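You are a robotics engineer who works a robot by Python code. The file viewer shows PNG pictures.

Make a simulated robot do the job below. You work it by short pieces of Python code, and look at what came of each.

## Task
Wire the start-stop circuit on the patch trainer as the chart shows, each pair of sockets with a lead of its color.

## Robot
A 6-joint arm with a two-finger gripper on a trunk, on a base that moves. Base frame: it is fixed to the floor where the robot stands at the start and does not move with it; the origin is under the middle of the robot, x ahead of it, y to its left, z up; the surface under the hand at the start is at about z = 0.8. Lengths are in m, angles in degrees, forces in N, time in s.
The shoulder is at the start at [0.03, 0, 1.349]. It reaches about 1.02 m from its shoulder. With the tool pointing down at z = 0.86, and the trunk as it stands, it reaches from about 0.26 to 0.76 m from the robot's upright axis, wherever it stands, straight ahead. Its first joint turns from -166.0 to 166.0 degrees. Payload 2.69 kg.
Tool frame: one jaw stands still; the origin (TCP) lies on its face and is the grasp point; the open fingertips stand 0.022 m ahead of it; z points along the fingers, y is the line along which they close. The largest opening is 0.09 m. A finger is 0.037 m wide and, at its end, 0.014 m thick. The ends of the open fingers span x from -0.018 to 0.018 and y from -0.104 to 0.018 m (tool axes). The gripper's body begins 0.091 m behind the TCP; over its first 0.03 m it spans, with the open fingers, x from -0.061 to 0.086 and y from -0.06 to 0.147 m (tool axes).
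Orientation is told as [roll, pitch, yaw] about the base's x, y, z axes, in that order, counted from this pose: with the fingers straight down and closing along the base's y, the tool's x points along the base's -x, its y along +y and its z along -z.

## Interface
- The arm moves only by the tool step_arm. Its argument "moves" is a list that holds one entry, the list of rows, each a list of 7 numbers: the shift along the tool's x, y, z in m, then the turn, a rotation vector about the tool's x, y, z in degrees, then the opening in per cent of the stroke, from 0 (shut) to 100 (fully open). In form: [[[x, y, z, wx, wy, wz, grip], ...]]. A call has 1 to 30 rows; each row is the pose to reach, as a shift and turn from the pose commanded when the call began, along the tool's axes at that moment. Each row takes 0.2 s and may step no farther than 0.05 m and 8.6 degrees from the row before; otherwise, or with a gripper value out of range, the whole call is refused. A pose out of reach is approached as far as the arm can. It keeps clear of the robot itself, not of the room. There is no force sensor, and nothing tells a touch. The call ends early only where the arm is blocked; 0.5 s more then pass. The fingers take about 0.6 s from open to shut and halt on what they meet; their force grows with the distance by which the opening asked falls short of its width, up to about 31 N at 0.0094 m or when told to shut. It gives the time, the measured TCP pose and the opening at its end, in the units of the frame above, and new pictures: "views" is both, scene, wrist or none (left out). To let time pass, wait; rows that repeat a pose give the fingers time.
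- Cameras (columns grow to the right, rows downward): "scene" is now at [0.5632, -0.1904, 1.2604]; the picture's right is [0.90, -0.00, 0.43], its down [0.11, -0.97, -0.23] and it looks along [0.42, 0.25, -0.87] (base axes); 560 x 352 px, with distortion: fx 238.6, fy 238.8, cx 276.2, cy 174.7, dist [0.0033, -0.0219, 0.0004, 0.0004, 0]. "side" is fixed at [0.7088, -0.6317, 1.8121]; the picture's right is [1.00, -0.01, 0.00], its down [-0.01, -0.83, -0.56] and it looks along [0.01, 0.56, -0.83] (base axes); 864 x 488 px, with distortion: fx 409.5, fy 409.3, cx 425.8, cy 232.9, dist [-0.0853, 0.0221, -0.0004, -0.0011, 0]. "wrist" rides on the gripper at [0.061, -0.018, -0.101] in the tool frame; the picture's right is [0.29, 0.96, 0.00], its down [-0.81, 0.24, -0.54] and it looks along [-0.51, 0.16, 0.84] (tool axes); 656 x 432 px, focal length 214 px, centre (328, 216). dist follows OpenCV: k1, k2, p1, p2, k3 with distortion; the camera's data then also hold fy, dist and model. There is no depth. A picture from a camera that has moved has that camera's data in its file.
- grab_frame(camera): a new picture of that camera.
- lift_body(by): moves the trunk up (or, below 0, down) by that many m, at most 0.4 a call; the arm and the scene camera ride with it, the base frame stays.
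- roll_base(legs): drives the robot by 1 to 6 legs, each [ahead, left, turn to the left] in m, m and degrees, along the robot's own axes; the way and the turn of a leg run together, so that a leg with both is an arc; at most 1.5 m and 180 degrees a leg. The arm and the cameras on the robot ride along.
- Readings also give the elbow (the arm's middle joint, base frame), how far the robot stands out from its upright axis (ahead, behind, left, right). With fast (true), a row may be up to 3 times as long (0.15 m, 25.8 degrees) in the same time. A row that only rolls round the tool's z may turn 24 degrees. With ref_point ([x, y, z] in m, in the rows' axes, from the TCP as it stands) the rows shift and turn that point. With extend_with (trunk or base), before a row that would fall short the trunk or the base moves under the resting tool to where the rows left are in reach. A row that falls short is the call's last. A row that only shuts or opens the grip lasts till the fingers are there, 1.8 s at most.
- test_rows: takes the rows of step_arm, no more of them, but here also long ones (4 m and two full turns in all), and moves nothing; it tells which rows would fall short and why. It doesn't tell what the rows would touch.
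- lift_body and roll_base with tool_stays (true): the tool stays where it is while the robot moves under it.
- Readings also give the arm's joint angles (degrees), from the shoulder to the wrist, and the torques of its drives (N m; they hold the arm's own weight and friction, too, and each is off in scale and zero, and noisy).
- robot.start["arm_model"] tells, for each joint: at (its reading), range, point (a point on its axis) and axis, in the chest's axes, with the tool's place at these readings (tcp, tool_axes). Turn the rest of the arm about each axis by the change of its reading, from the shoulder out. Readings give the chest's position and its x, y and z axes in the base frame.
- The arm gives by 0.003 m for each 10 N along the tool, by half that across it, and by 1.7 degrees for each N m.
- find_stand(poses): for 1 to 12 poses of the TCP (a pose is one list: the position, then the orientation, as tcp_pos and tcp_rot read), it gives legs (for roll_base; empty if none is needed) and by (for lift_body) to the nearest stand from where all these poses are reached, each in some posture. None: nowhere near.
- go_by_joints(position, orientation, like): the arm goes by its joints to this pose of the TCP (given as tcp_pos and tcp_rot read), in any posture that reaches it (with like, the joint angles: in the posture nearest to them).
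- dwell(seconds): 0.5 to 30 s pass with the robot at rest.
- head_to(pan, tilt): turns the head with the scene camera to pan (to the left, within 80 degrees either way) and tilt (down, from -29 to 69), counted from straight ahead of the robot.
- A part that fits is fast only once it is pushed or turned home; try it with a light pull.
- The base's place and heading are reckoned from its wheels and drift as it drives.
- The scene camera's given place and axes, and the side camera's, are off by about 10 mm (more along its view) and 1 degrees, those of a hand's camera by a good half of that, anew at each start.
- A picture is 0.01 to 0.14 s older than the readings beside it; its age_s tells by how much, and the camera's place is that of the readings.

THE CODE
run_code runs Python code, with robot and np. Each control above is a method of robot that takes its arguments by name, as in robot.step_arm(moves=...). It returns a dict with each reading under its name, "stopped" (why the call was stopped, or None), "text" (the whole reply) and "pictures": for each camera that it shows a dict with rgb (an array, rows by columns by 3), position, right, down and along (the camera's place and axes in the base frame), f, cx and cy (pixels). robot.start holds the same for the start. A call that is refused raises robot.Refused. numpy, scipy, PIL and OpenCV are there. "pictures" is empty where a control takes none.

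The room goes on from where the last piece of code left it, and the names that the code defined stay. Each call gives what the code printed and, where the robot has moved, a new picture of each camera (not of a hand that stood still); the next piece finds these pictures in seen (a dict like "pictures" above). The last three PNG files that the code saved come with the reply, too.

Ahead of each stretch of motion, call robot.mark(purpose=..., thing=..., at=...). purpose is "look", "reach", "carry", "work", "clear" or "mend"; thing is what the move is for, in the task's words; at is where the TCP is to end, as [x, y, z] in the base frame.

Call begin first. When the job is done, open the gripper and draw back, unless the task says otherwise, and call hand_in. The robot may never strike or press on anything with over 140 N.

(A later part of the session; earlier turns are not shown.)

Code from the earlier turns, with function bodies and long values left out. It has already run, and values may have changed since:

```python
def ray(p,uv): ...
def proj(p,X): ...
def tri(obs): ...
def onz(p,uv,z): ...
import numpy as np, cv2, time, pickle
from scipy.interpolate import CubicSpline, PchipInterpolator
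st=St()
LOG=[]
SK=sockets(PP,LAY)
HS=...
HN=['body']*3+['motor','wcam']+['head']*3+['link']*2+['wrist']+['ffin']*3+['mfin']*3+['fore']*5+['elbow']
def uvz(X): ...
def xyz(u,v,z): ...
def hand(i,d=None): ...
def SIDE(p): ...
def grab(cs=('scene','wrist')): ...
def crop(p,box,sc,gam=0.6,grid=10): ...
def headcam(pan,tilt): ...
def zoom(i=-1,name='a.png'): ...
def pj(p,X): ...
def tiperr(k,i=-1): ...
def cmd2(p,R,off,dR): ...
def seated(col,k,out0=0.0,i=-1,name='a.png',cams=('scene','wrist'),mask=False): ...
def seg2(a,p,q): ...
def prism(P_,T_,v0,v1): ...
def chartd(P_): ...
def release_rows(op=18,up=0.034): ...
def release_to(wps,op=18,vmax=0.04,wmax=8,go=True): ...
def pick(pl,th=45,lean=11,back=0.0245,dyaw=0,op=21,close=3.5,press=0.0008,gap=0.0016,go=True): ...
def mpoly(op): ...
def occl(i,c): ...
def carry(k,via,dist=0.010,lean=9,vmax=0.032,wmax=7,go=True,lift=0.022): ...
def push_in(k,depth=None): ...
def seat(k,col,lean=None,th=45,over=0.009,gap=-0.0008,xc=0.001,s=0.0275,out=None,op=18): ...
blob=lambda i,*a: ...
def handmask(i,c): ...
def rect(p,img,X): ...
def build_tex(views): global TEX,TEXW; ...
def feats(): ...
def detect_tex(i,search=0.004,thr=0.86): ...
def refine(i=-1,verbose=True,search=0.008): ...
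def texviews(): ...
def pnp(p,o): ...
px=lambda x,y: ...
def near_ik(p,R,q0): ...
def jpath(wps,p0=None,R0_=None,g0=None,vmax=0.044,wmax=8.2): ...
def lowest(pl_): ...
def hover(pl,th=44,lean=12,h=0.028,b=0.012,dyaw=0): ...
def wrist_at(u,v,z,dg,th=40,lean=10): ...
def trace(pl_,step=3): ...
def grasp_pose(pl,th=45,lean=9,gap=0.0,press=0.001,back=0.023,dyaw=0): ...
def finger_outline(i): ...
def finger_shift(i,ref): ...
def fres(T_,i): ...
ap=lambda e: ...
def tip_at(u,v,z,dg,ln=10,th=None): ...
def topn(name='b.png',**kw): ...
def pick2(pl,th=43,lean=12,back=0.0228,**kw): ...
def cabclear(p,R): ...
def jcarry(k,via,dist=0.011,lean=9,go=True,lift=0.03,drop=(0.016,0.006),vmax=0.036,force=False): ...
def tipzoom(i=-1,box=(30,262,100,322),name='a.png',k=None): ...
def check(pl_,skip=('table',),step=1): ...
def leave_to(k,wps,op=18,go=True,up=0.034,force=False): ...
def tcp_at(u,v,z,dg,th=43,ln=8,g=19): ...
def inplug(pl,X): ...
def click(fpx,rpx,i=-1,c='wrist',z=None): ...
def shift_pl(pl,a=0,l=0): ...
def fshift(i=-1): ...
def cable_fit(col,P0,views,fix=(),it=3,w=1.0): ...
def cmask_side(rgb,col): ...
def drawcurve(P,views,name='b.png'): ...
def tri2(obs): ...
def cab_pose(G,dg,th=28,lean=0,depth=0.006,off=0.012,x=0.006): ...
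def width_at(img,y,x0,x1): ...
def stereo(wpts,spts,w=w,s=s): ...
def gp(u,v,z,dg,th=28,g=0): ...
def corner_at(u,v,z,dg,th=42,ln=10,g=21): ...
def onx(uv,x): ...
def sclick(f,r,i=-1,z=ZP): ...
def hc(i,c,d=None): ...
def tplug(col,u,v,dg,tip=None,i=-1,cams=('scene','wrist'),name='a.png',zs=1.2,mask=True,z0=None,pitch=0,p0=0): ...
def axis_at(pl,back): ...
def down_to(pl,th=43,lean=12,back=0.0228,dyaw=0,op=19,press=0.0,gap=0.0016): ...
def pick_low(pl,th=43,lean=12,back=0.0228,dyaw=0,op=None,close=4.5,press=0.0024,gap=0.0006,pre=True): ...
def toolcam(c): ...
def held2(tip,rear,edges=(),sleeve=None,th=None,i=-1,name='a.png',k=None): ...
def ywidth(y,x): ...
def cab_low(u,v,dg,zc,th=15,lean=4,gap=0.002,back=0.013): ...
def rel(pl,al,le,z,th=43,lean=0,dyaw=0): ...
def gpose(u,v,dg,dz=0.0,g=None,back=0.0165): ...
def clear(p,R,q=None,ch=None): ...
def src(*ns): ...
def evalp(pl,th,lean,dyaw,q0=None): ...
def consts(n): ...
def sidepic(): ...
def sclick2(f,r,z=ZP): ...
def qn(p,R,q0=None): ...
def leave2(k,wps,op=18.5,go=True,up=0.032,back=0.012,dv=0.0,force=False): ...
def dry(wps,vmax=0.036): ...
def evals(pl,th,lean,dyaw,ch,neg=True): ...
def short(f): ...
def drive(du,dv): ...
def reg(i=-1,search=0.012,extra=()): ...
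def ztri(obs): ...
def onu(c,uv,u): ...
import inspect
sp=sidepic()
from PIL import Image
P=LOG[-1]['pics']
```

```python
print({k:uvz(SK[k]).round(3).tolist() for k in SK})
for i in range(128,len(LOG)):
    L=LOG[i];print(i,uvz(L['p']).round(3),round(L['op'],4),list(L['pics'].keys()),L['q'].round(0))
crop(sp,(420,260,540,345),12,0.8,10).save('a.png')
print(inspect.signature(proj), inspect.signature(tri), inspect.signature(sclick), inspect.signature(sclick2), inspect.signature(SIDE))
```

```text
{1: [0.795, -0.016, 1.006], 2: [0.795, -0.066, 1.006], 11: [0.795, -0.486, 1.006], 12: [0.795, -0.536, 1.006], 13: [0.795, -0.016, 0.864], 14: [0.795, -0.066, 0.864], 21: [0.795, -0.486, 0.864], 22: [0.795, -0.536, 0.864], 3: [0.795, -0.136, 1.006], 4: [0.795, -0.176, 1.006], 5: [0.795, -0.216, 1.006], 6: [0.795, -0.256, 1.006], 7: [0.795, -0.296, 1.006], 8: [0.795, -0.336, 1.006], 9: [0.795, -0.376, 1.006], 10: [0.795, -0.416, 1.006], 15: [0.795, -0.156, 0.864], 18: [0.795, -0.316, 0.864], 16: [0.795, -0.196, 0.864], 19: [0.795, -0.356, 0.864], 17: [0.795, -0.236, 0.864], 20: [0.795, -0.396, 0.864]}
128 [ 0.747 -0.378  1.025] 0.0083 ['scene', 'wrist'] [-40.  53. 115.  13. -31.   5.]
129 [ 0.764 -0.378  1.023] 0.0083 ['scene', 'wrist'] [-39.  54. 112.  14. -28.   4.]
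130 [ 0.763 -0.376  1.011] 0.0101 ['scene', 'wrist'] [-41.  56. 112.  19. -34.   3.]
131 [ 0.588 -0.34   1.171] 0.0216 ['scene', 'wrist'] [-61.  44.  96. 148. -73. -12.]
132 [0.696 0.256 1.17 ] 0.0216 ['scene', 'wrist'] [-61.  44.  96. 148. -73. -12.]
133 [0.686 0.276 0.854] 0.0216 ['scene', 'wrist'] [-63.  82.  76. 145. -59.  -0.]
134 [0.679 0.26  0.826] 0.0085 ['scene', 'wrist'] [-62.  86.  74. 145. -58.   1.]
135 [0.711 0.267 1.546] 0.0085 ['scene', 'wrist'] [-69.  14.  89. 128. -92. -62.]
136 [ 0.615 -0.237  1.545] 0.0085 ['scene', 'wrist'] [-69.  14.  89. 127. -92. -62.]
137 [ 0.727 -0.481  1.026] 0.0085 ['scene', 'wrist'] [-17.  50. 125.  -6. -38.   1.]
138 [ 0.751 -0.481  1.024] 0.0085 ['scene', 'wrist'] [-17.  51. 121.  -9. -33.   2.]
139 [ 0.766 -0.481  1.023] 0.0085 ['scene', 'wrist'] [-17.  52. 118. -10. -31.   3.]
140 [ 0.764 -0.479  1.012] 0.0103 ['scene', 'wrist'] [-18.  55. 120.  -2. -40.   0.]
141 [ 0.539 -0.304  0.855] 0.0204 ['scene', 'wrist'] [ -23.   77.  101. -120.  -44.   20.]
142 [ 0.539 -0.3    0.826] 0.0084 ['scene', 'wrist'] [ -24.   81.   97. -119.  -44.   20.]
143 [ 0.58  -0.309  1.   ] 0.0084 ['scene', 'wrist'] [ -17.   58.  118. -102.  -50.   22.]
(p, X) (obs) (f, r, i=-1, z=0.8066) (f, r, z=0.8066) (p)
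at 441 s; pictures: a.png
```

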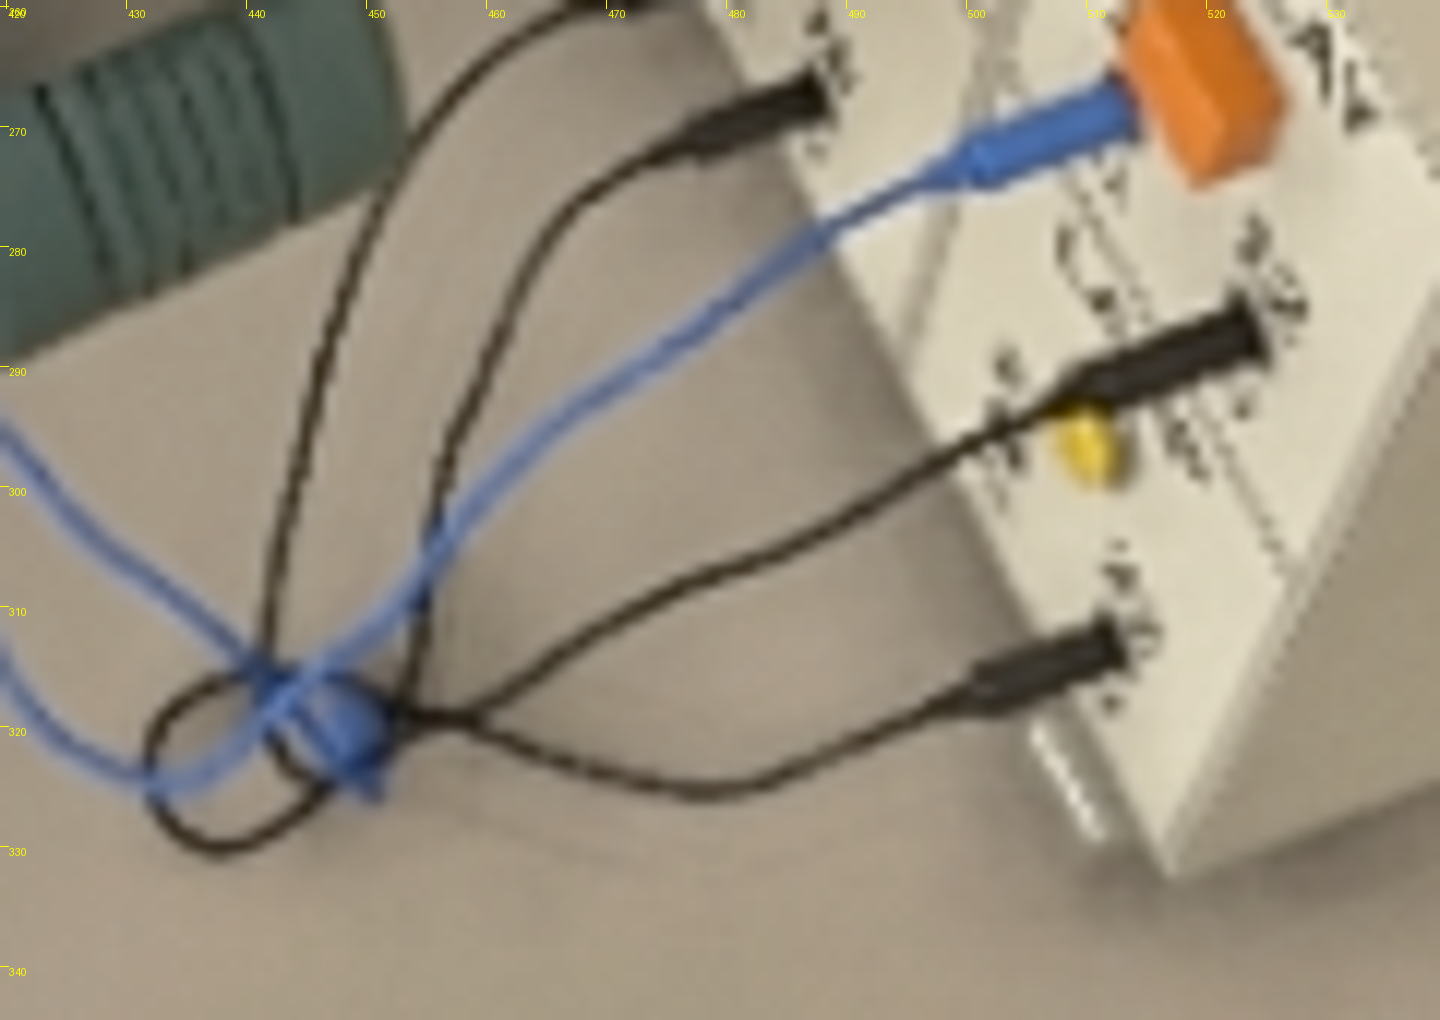

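```python
ims=[Image.fromarray(LOG[i]['pics']['wrist']['rgb']) for i in (131,136,137,140,141,142)]
W=Image.new('RGB',(656*3,432*2))
for j,im in enumerate(ims):W.paste(im,((j%3)*656,(j//3)*432))
W.save('a.png')
ims=[Image.fromarray(LOG[i]['pics']['scene']['rgb']) for i in (131,136,137,140,141,142)]
W=Image.new('RGB',(560*3,352*2))
for j,im in enumerate(ims):W.paste(im,((j%3)*560,(j//3)*352))
W.save('b.png')
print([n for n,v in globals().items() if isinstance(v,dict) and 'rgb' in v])
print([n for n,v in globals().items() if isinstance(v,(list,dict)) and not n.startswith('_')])
```

```text
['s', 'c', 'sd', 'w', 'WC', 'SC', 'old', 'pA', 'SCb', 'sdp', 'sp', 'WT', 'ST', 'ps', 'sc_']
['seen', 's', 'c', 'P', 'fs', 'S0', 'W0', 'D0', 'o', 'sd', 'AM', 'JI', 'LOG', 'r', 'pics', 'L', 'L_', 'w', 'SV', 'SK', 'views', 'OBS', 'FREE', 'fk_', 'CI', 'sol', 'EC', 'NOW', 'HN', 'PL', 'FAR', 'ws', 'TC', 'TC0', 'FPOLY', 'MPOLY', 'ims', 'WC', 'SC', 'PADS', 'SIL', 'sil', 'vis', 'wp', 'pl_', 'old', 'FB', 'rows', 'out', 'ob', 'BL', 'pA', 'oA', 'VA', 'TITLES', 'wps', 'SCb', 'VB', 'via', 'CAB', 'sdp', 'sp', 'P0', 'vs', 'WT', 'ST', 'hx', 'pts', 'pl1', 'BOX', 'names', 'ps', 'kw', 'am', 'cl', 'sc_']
at 441 s; pictures: a.png, b.png
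```

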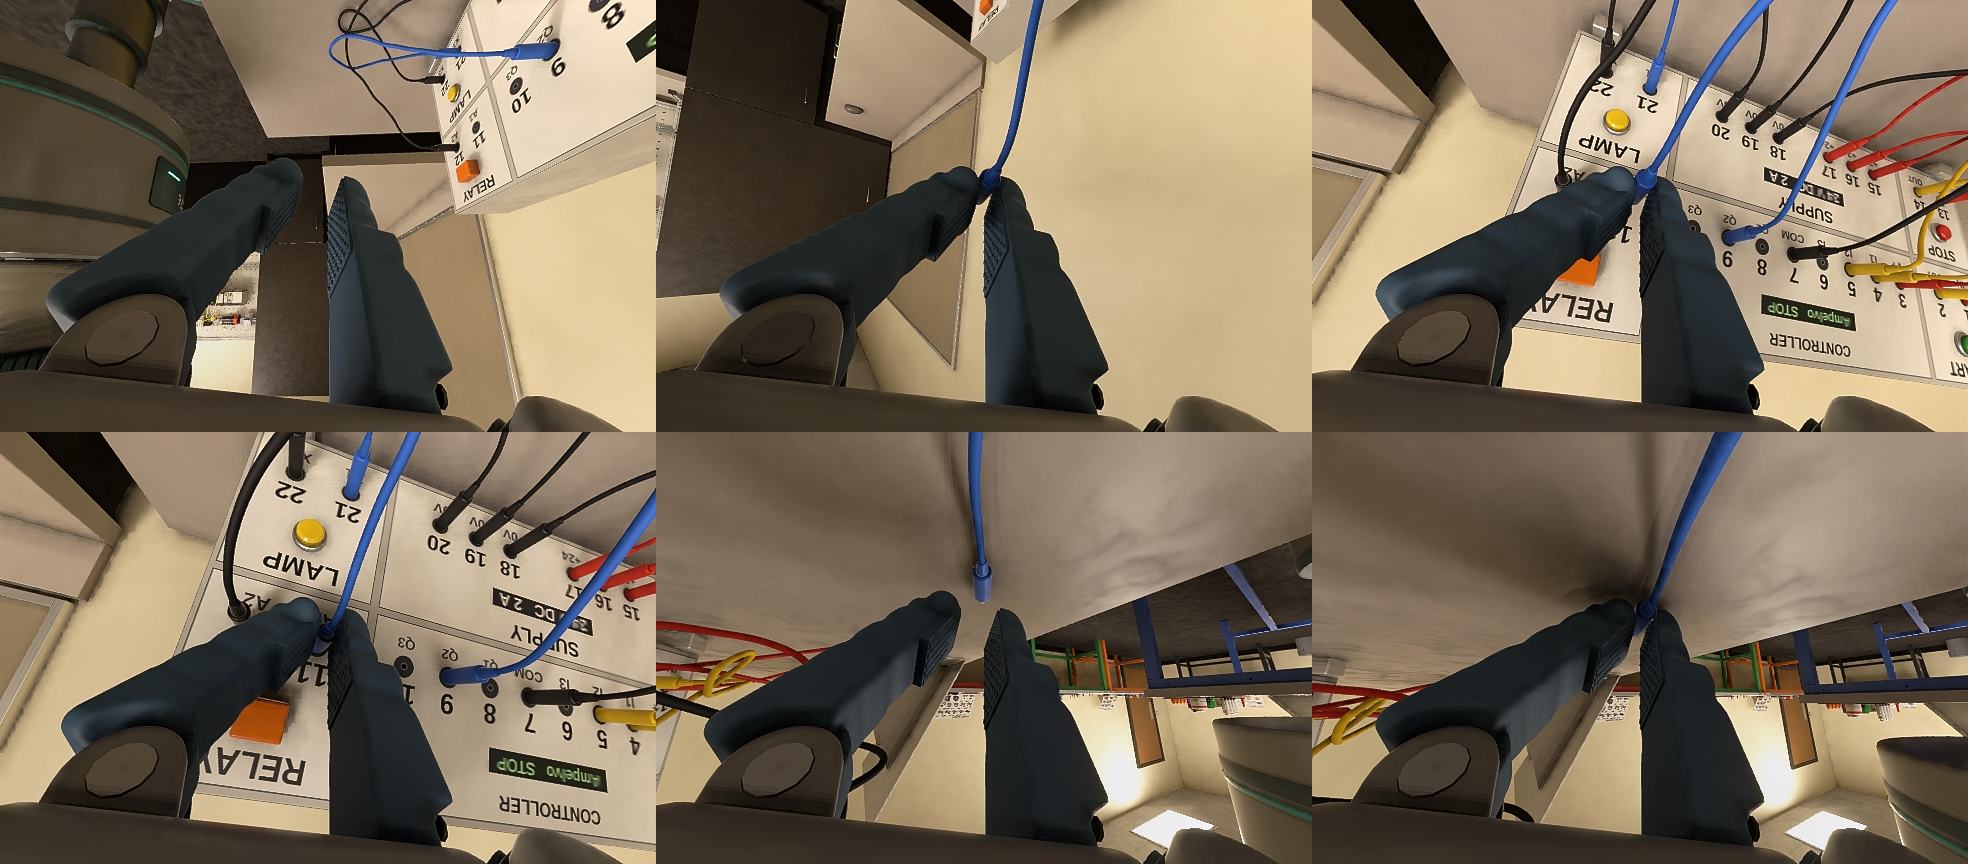

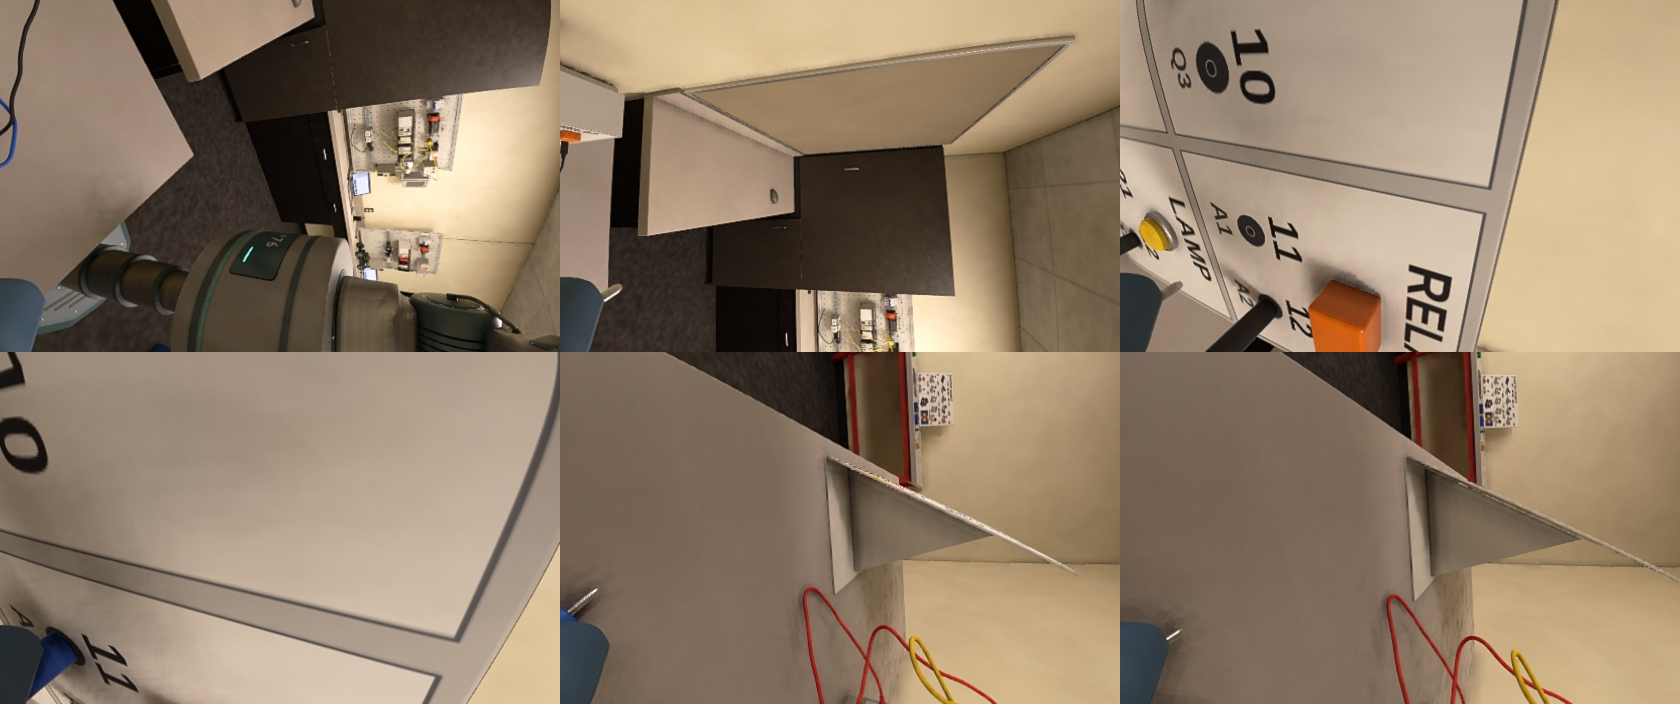

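```python
W=Image.new('RGB',(1760,1280))
for j,n in enumerate(['sd','sdp','ps','sc_']):
    d=globals()[n];print(n,d['rgb'].shape,d.get('age_s'))
    if d['rgb'].shape[1]==864:
        W.paste(Image.fromarray(d['rgb']).crop((340,190,560,350)).resize((880,640),Image.LANCZOS),((j%2)*880,(j//2)*640))
W.save('a.png')
```

```text
sd (488, 864, 3) 0.025
sdp (488, 864, 3) 0.028
ps (488, 864, 3) 0.027
sc_ (352, 560, 3) 0.043
at 441 s; pictures: a.png
```

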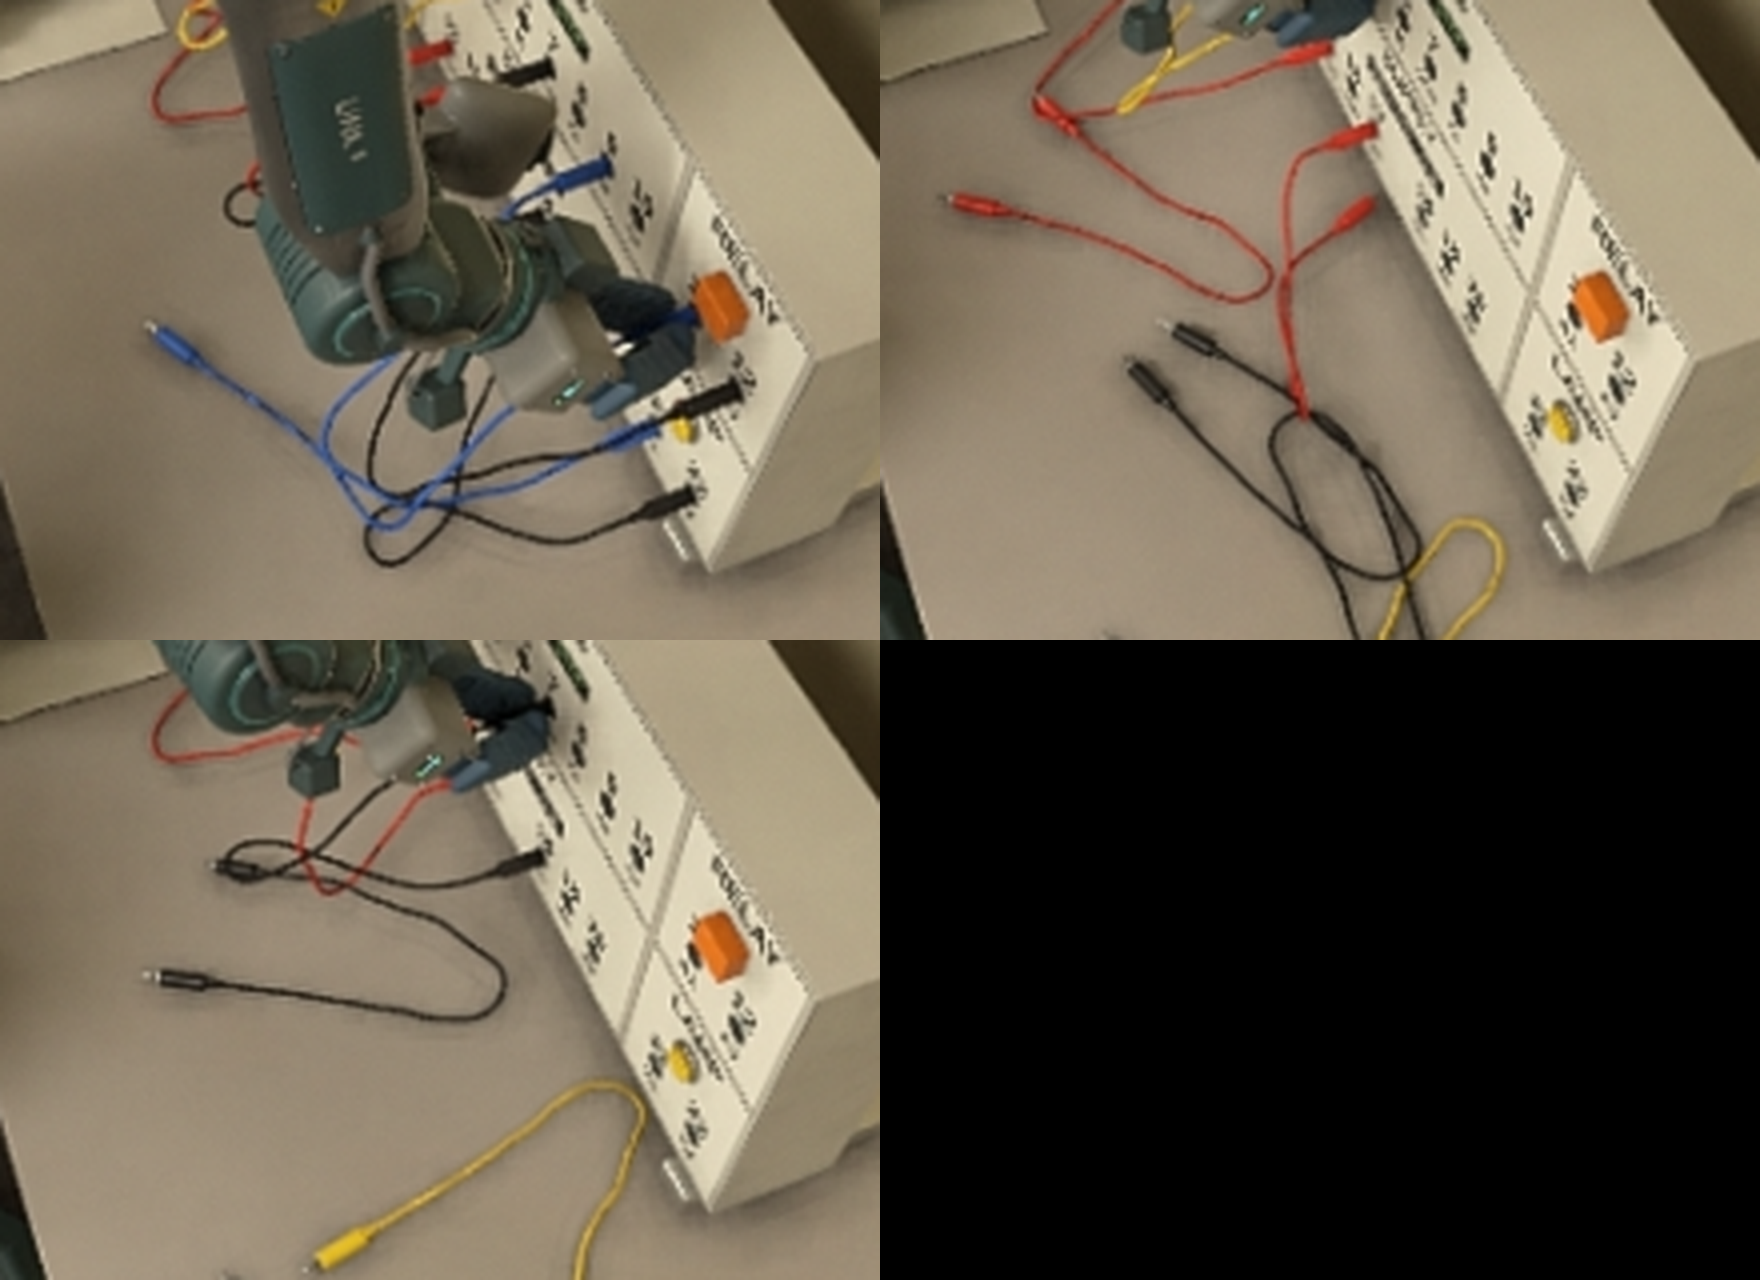

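```python
p,R=hand(len(LOG)-1)
print('tcp',uvz(p).round(3),'axes in uvz',[(uvz(p+R[:,j])-uvz(p)).round(2) for j in range(3)])
wc=hc(len(LOG)-1,'wrist');print('wristcam',uvz(wc['position']).round(3),pj(sp,wc['position']))
print(list(zip(HN,HS.round(3).tolist())))
from PIL import ImageDraw
box=(340,190,560,350);sc=7
im=crop(sp,box,sc,0.8,20);d=ImageDraw.Draw(im)
for n,h in zip(HN,HS):
    X=p+R@h[:3];uv=pj(sp,X);dep=(X-sp['position'])@sp['along'];r_=h[3]*409/dep*sc
    x,y=(uv[0]+.5-box[0])*sc,(uv[1]+.5-box[1])*sc
    d.ellipse((x-r_,y-r_,x+r_,y+r_),outline=(255,0,255) if 'cam' in n else (0,255,0))
im.save('a.png')
print('head',LOG[-1]['head'], 'side cam',uvz(sp['position']))
for uv in [(447,320),(450,324),(440,315),(425,298),(407,282),(450,254),(465,241),(477,236),(400,263),(415,315),(432,324),(455,305),(488,279)]:
    print(uv,[uvz(onz(sp,uv,z)).round(3)[:2].tolist() for z in (0.806,0.85,0.9,0.95,1.0)])
```

```text
tcp [ 0.578 -0.309  1.   ] axes in uvz [array([-0.24, -0.64, -0.73]), array([-0.97,  0.11,  0.23]), array([-0.06,  0.76, -0.65])]
wristcam [ 0.589 -0.432  1.019] [418.7727 275.0849]
[('body', [0.0, -0.03, -0.115, 0.04]), ('body', [0.0, -0.01, -0.115, 0.04]), ('body', [0.0, 0.01, -0.115, 0.04]), ('motor', [-0.032, 0.0, -0.115, 0.026]), ('wcam', [0.072, -0.02, -0.115, 0.023]), ('head', [0.0, 0.091, -0.162, 0.033]), ('head', [-0.016, 0.085, -0.135, 0.033]), ('head', [-0.032, 0.078, -0.108, 0.033]), ('link', [0.0, 0.0, -0.15, 0.048]), ('link', [0.0, 0.0, -0.2, 0.048]), ('wrist', [0.0, 0.0, -0.24, 0.068]), ('ffin', [0.0, 0.018, -0.08, 0.022]), ('ffin', [0.0, 0.015, -0.055, 0.022]), ('ffin', [0.0, 0.012, -0.03, 0.022]), ('mfin', [0.0, -0.05, -0.08, 0.022]), ('mfin', [0.0, -0.042, -0.055, 0.022]), ('mfin', [0.0, -0.035, -0.03, 0.022])]
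head [-26.0, 25.1] side cam [ 0.4535 -0.8367  1.8063]
(447, 320) [[0.648, -0.472], [0.639, -0.488], [0.63, -0.507], [0.62, -0.525], [0.61, -0.543]]
(450, 324) [[0.651, -0.485], [0.642, -0.501], [0.632, -0.518], [0.622, -0.536], [0.612, -0.553]]
(440, 315) [[0.636, -0.453], [0.628, -0.47], [0.619, -0.489], [0.61, -0.508], [0.601, -0.527]]
(425, 298) [[0.617, -0.393], [0.61, -0.413], [0.602, -0.435], [0.594, -0.457], [0.585, -0.479]]
(407, 282) [[0.589, -0.33], [0.583, -0.353], [0.576, -0.378], [0.569, -0.403], [0.562, -0.429]]
(450, 254) [[0.733, -0.29], [0.721, -0.315], [0.707, -0.342], [0.693, -0.369], [0.679, -0.396]]
(465, 241) [[0.792, -0.266], [0.777, -0.291], [0.76, -0.319], [0.743, -0.348], [0.726, -0.376]]
(477, 236) [[0.832, -0.262], [0.815, -0.288], [0.796, -0.316], [0.777, -0.345], [0.758, -0.374]]
(400, 263) [[0.59, -0.267], [0.584, -0.292], [0.578, -0.32], [0.571, -0.349], [0.564, -0.377]]
(415, 315) [[0.575, -0.429], [0.57, -0.447], [0.564, -0.467], [0.558, -0.488], [0.552, -0.508]]
(432, 324) [[0.608, -0.468], [0.601, -0.485], [0.593, -0.503], [0.585, -0.521], [0.578, -0.54]]
(455, 305) [[0.684, -0.441], [0.674, -0.458], [0.662, -0.478], [0.651, -0.498], [0.639, -0.518]]
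(488, 279) [[0.799, -0.403], [0.784, -0.422], [0.767, -0.444], [0.75, -0.465], [0.732, -0.487]]
at 441 s; pictures: a.png
```

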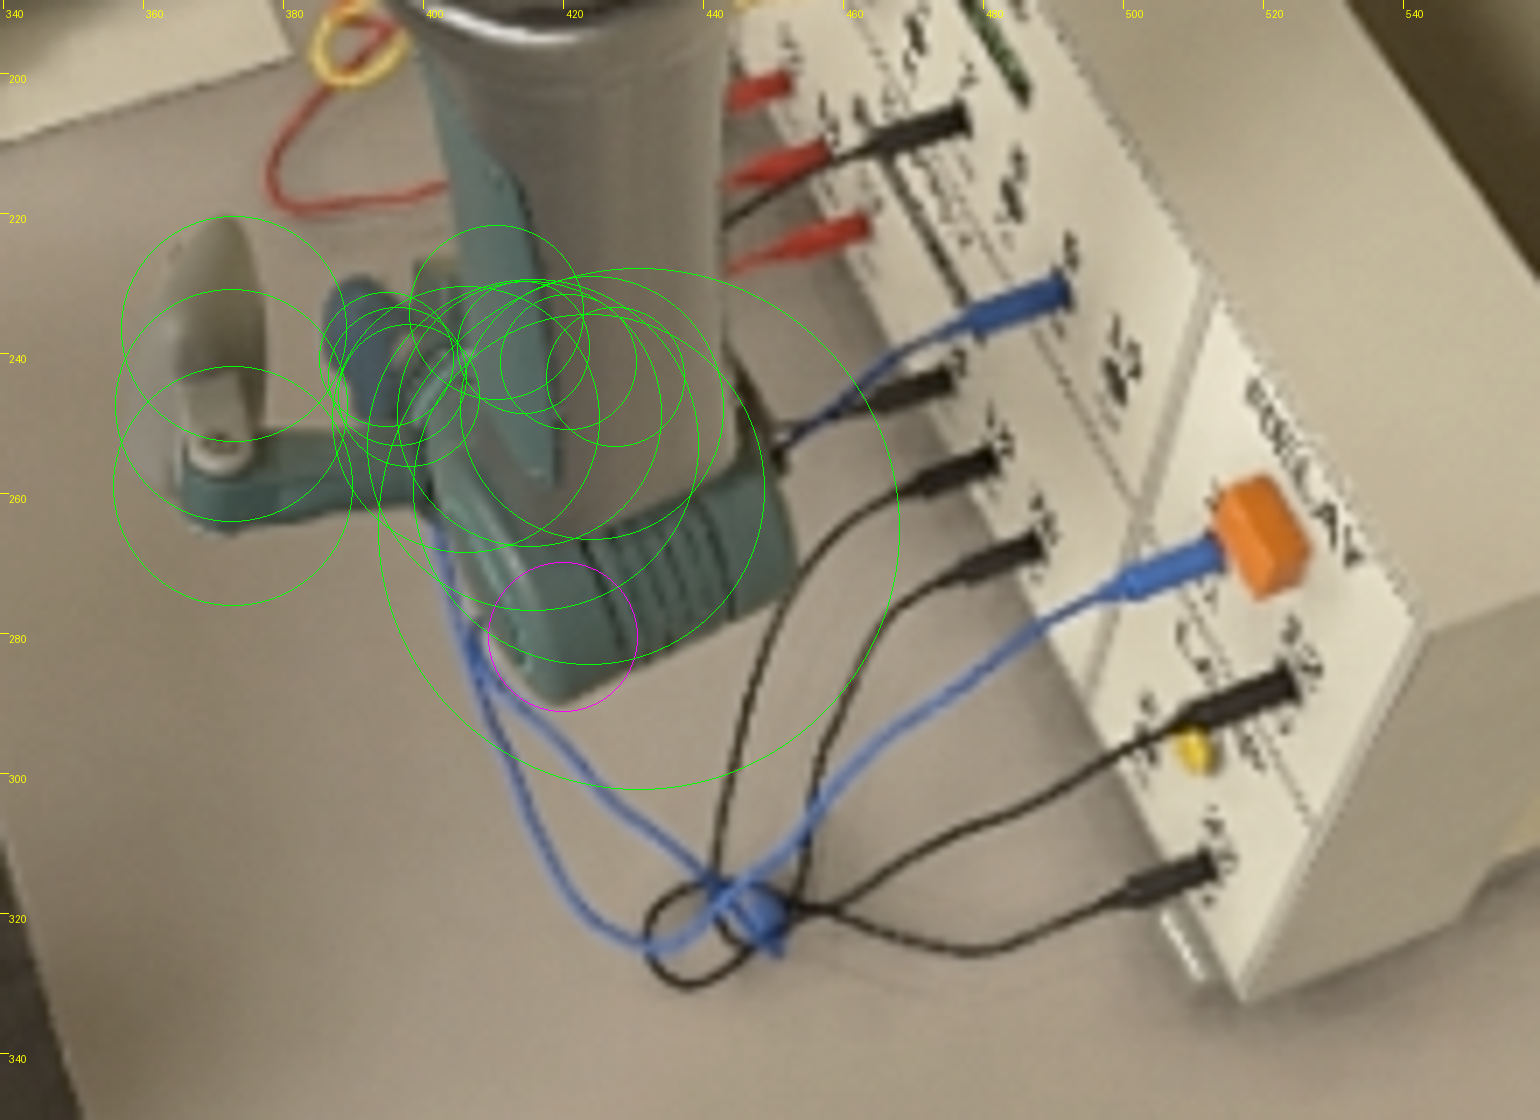

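```python
for X in [(0.69,-0.376,0.965),(0.635,-0.36,0.88),(0.585,-0.335,0.83),(0.6,-0.36,0.81),(0.617,-0.393,0.806),(0.645,-0.47,0.81)]:
    Xw=xyz(*X);print(X,pj(wc,Xw).round(),((Xw-wc['position'])@wc['along']).round(3))
im=Image.fromarray(sp['rgb']).crop((390,270,470,340)).resize((1280,1120),Image.BICUBIC);im.save('a.png')
import cv2
a=sp['rgb'].astype(float)
g=a[250:360,380:520].mean(2)
g=np.clip((cv2.GaussianBlur(g,(0,0),0.7)-120)/(175-120),0,1)
Image.fromarray((g*255).astype(np.uint8)).resize((1400,1100),Image.BICUBIC).save('b.png')
```

```text
(0.69, -0.376, 0.965) [-78.  41.] 0.055
(0.635, -0.36, 0.88) [199. -98.] 0.087
(0.585, -0.335, 0.83) [319. -89.] 0.122
(0.6, -0.36, 0.81) [ 288. -210.] 0.099
(0.617, -0.393, 0.806) [ 219. -452.] 0.066
(0.645, -0.47, 0.81) [-11658. -45225.] -0.013
at 441 s; pictures: a.png, b.png
```

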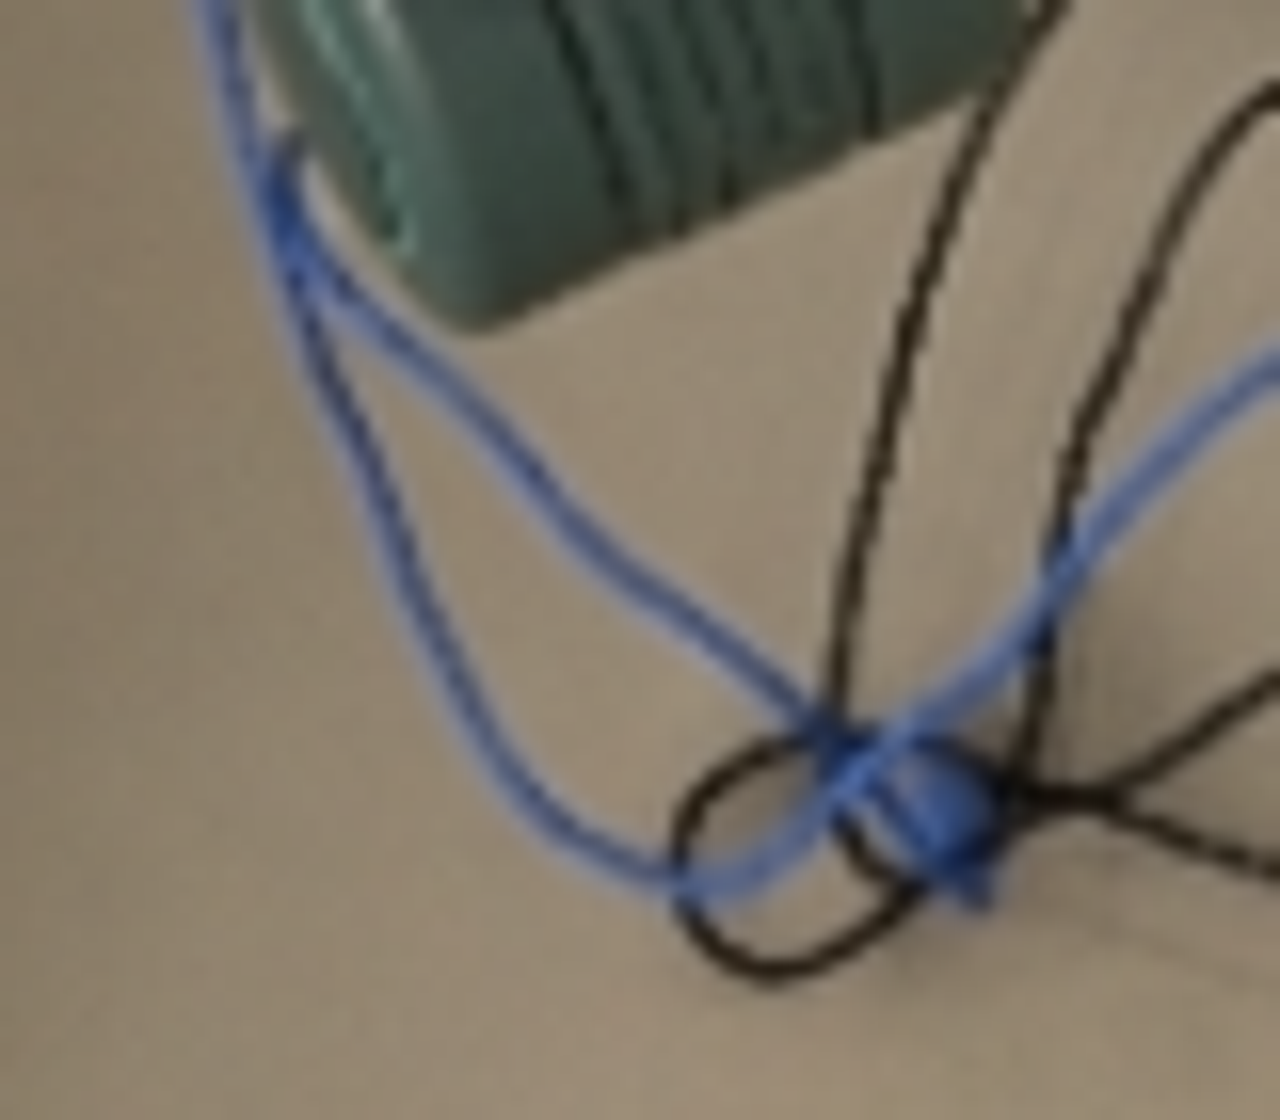

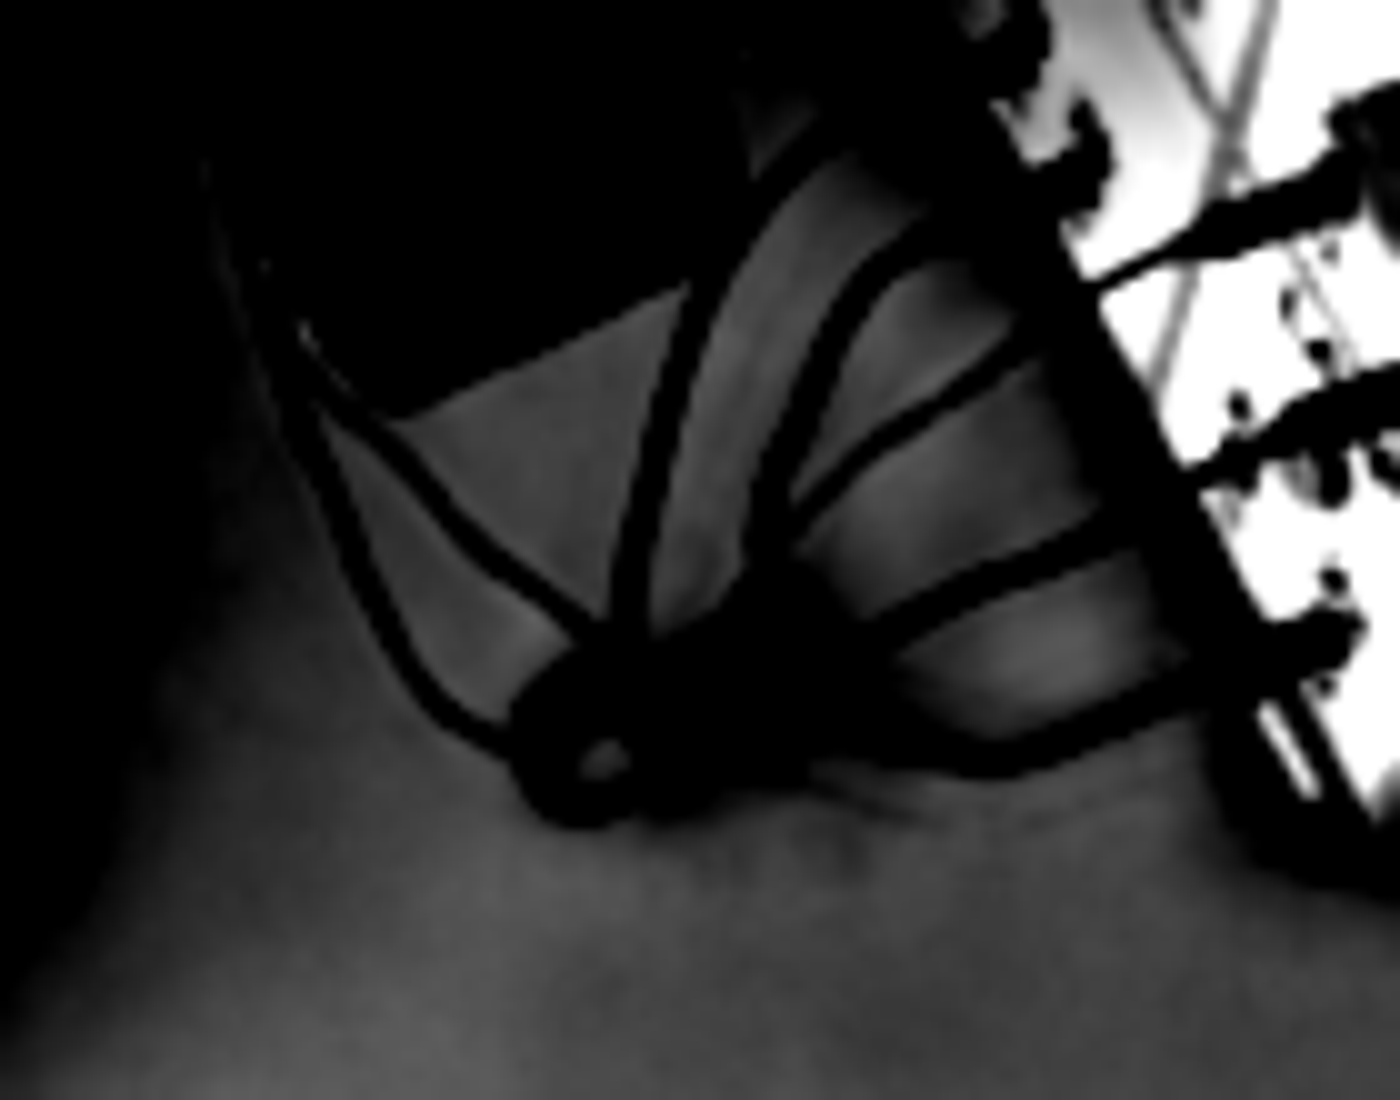

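```python
robot.mark(purpose='look',thing='blue lead 9-21 under the hand',at=list(map(float,st.cp)))
r=robot.head_to(pan=70,tilt=35)
print(r['text'])
hv=r['pictures']['scene']
Image.fromarray(hv['rgb']).resize((1680,1056),Image.LANCZOS).save('a.png')
print(uvz(np.array(hv['position'])))
```

```text
time: 442.9
tcp_pos: [0.6444, -0.0888, 0.9999]
tcp_rot: [18.6, -46.3, 90.0]
opening: 0.0084
joint angles: [-17.4, 58.1, 0.0, 118.7, -99.6, -49.6, 21.0]
joint torques: [-0.38, -28.0, 0.11, -2.66, 0.32, -2.14, 0.39]
elbow: [0.6603, -0.2749, 1.5257]
trunk travel left (down, up): [-0.418, 0.122]
robot x, y, heading: [0.2793, -0.3867, 0.5]
stands out: [0.499, 0.27, 0.319, 0.27]
chest position: [0.2847, -0.3829, 1.3488]
chest axes: [[1.0, 0.0088, -0.0031], [-0.0088, 1.0, -0.001], [0.0031, 0.001, 1.0]]
head pan, tilt: [70.0, 34.9]
[ 0.5131 -0.4601  1.0276]
at 443 s; pictures: scene, wrist, side, a.png
```

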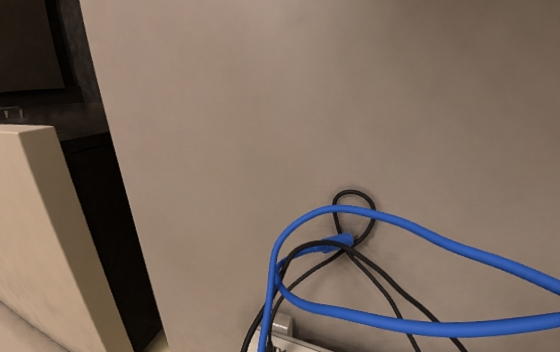

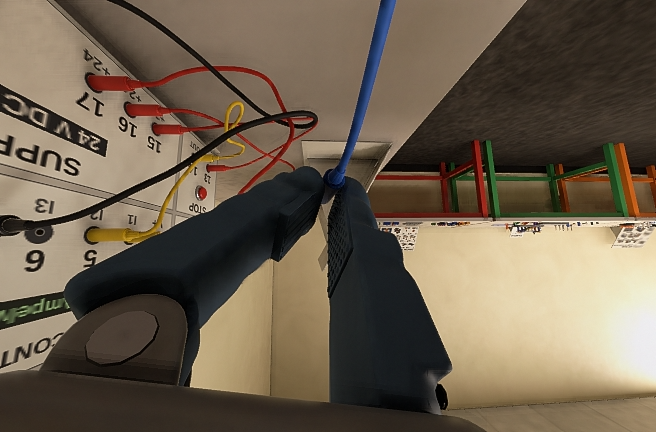

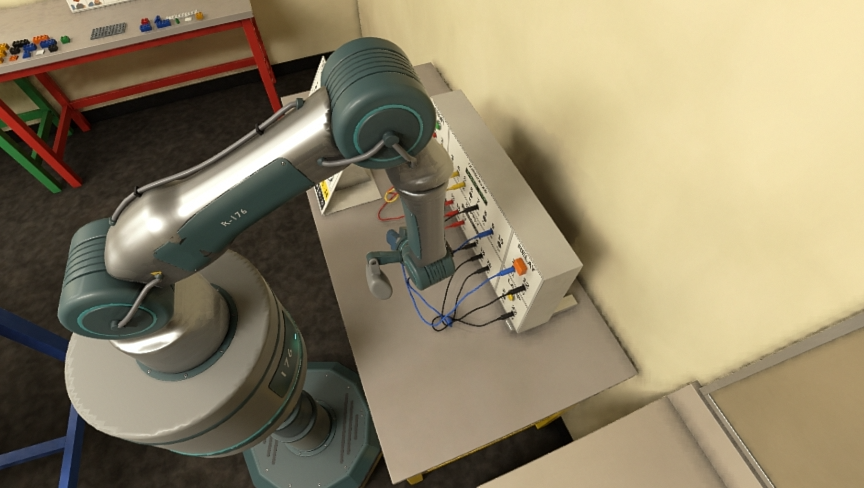

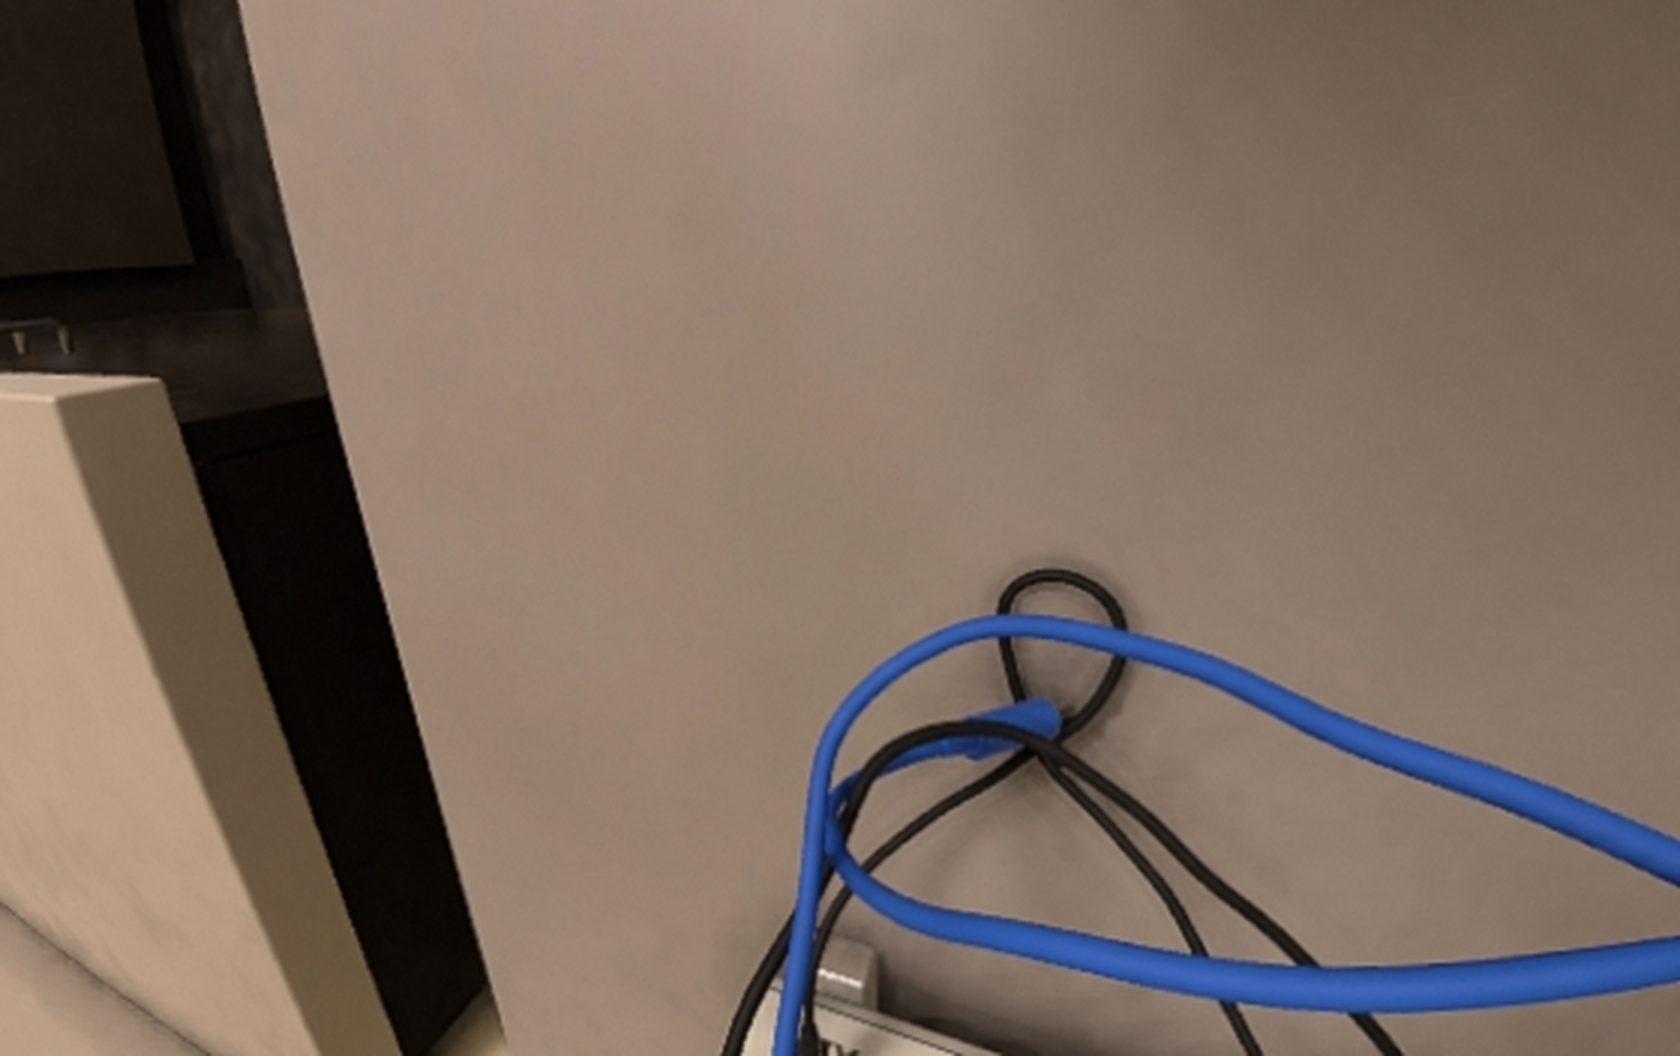

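```python
i=len(LOG)-1
p,R=hand(i)
h=headcam(70,34.9)
def toworld(h,p,R,rgb):
    q=dict(h);q.update(position=p+R@np.array(h['position']),right=R@np.array(h['right']),down=R@np.array(h['down']),along=R@np.array(h['along']),rgb=rgb);return q
hA=toworld(h,p,R,hv['rgb'])
print(uvz(hA['position']), hA['along'], hv['along'])
h0=headcam(-26,25.1);t0=toolcam('scene');print(h0['position'],t0['position'],h0['along'],t0['along'])
sp=sidepic()
def stereo2(c1,pts1,c2,pts2,t=(0.03,0.45)):
    S_=np.array(pts2,float);S_=CubicSpline(np.arange(len(S_)),S_)(np.linspace(0,len(S_)-1,400));out=[]
    for uv in pts1:
        d=ray(c1,uv);d=d/np.linalg.norm(d);tt=np.arange(t[0],t[1],.0005);X=c1['position']+tt[:,None]*d;q=pj(c2,X);D_=np.linalg.norm(q[:,None]-S_[None],axis=2).min(1);j=D_.argmin()
        out.append(X[j]);print(np.round(uv),uvz(X[j]).round(3),'miss',D_[j].round(1),'depth',((X[j]-c1['position'])@c1['along']).round(3),q[j].round(),'tool',((X[j]-p)@R).round(3))
    return out
A=[(1680,963),(1550,980),(1400,990),(1250,980),(1100,955),(950,925),(870,890),(835,835)]
o=stereo2(hA,[(x/3-.33,y/3-.33) for x,y in A],sp,[(408.5,278),(408,283),(412,289),(420,296),(428,305),(436,311),(442,316),(446,321),(451,325)])
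print()
B=[(1680,868),(1500,790),(1350,730),(1200,665),(1020,626),(900,665),(830,740),(808,870),(785,1040)]
o=stereo2(hA,[(x/3-.33,y/3-.33) for x,y in B],sp,[(401,263),(404,275),(408,287),(414,302),(420,316),(426,322),(433,325),(440,321),(448,314),(456,305),(464,294),(476,286),(488,279),(498,274)])
print('black loop');print(uvz(ztri([(hA,(350,191)),(sp,(432,325))])))
print('plug front',uvz(ztri([(hA,(349,239)),(sp,(448,319))])),'rear',uvz(ztri([(hA,(321,247)),(sp,(449,322))])))
```

```text
[ 0.5165 -0.466   1.0073] [ 0.4462 -0.1854 -0.8755] [ 0.4523 -0.2088 -0.8671]
[-0.0576  0.0647 -0.0499] [-0.0571  0.0637 -0.0509] [-0.4112 -0.4277  0.805 ] [-0.4117 -0.4271  0.8051]
[560. 321.] [ 0.571 -0.413  0.947] miss 0.1 depth 0.054 [409. 286.] tool [ 0.108 -0.017 -0.044]
[516. 326.] [ 0.574 -0.424  0.948] miss 0.0 depth 0.058 [412. 289.] tool [ 0.113 -0.021 -0.053]
[466. 330.] [ 0.579 -0.434  0.948] miss 0.0 depth 0.063 [416. 292.] tool [ 0.119 -0.027 -0.061]
[416. 326.] [ 0.585 -0.445  0.946] miss 0.1 depth 0.071 [420. 296.] tool [ 0.126 -0.034 -0.068]
[366. 318.] [ 0.59  -0.459  0.943] miss 0.1 depth 0.08 [424. 301.] tool [ 0.136 -0.042 -0.077]
[316. 308.] [ 0.599 -0.477  0.937] miss 0.0 depth 0.094 [430. 307.] tool [ 0.149 -0.053 -0.088]
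[290. 296.] [ 0.615 -0.493  0.922] miss 0.1 depth 0.118 [439. 313.] tool [ 0.167 -0.074 -0.09 ]
[278. 278.] [ 0.625 -0.506  0.902] miss 0.0 depth 0.144 [445. 320.] tool [ 0.187 -0.09  -0.088]

[560. 289.] [ 0.569 -0.41   0.938] miss 0.1 depth 0.061 [408. 287.] tool [ 0.113 -0.016 -0.035]
[500. 263.] [ 0.57  -0.422  0.928] miss 0.1 depth 0.074 [410. 293.] tool [ 0.127 -0.021 -0.038]
[450. 243.] [ 0.571 -0.433  0.919] miss 0.0 depth 0.086 [413. 298.] tool [ 0.141 -0.025 -0.041]
[400. 221.] [ 0.69  -0.41   0.692] miss 0.1 depth 0.319 [451. 312.] tool [ 0.262 -0.189  0.116]
[340. 208.] [ 0.613 -0.479  0.825] miss 0.0 depth 0.198 [436. 324.] tool [ 0.228 -0.092 -0.018]
[300. 221.] [ 0.574 -0.489  0.917] miss 0.0 depth 0.107 [422. 319.] tool [ 0.178 -0.035 -0.082]
[276. 246.] [ 0.602 -0.507  0.902] miss 0.1 depth 0.136 [436. 324.] tool [ 0.193 -0.068 -0.087]
[269. 290.] [ 0.565 -0.485  0.965] miss 0.0 depth 0.06 [417. 310.] tool [ 0.142 -0.014 -0.109]
[261. 346.] [ 0.638 -0.503  0.935] miss 0.1 depth 0.119 [451. 312.] tool [ 0.158 -0.095 -0.108]
black loop
[ 0.6051 -0.4725  0.8079]
plug front [ 0.6515 -0.4706  0.8083] rear [ 0.6441 -0.4909  0.8391]
at 443 s; pictures: none, as the robot has not moved
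```

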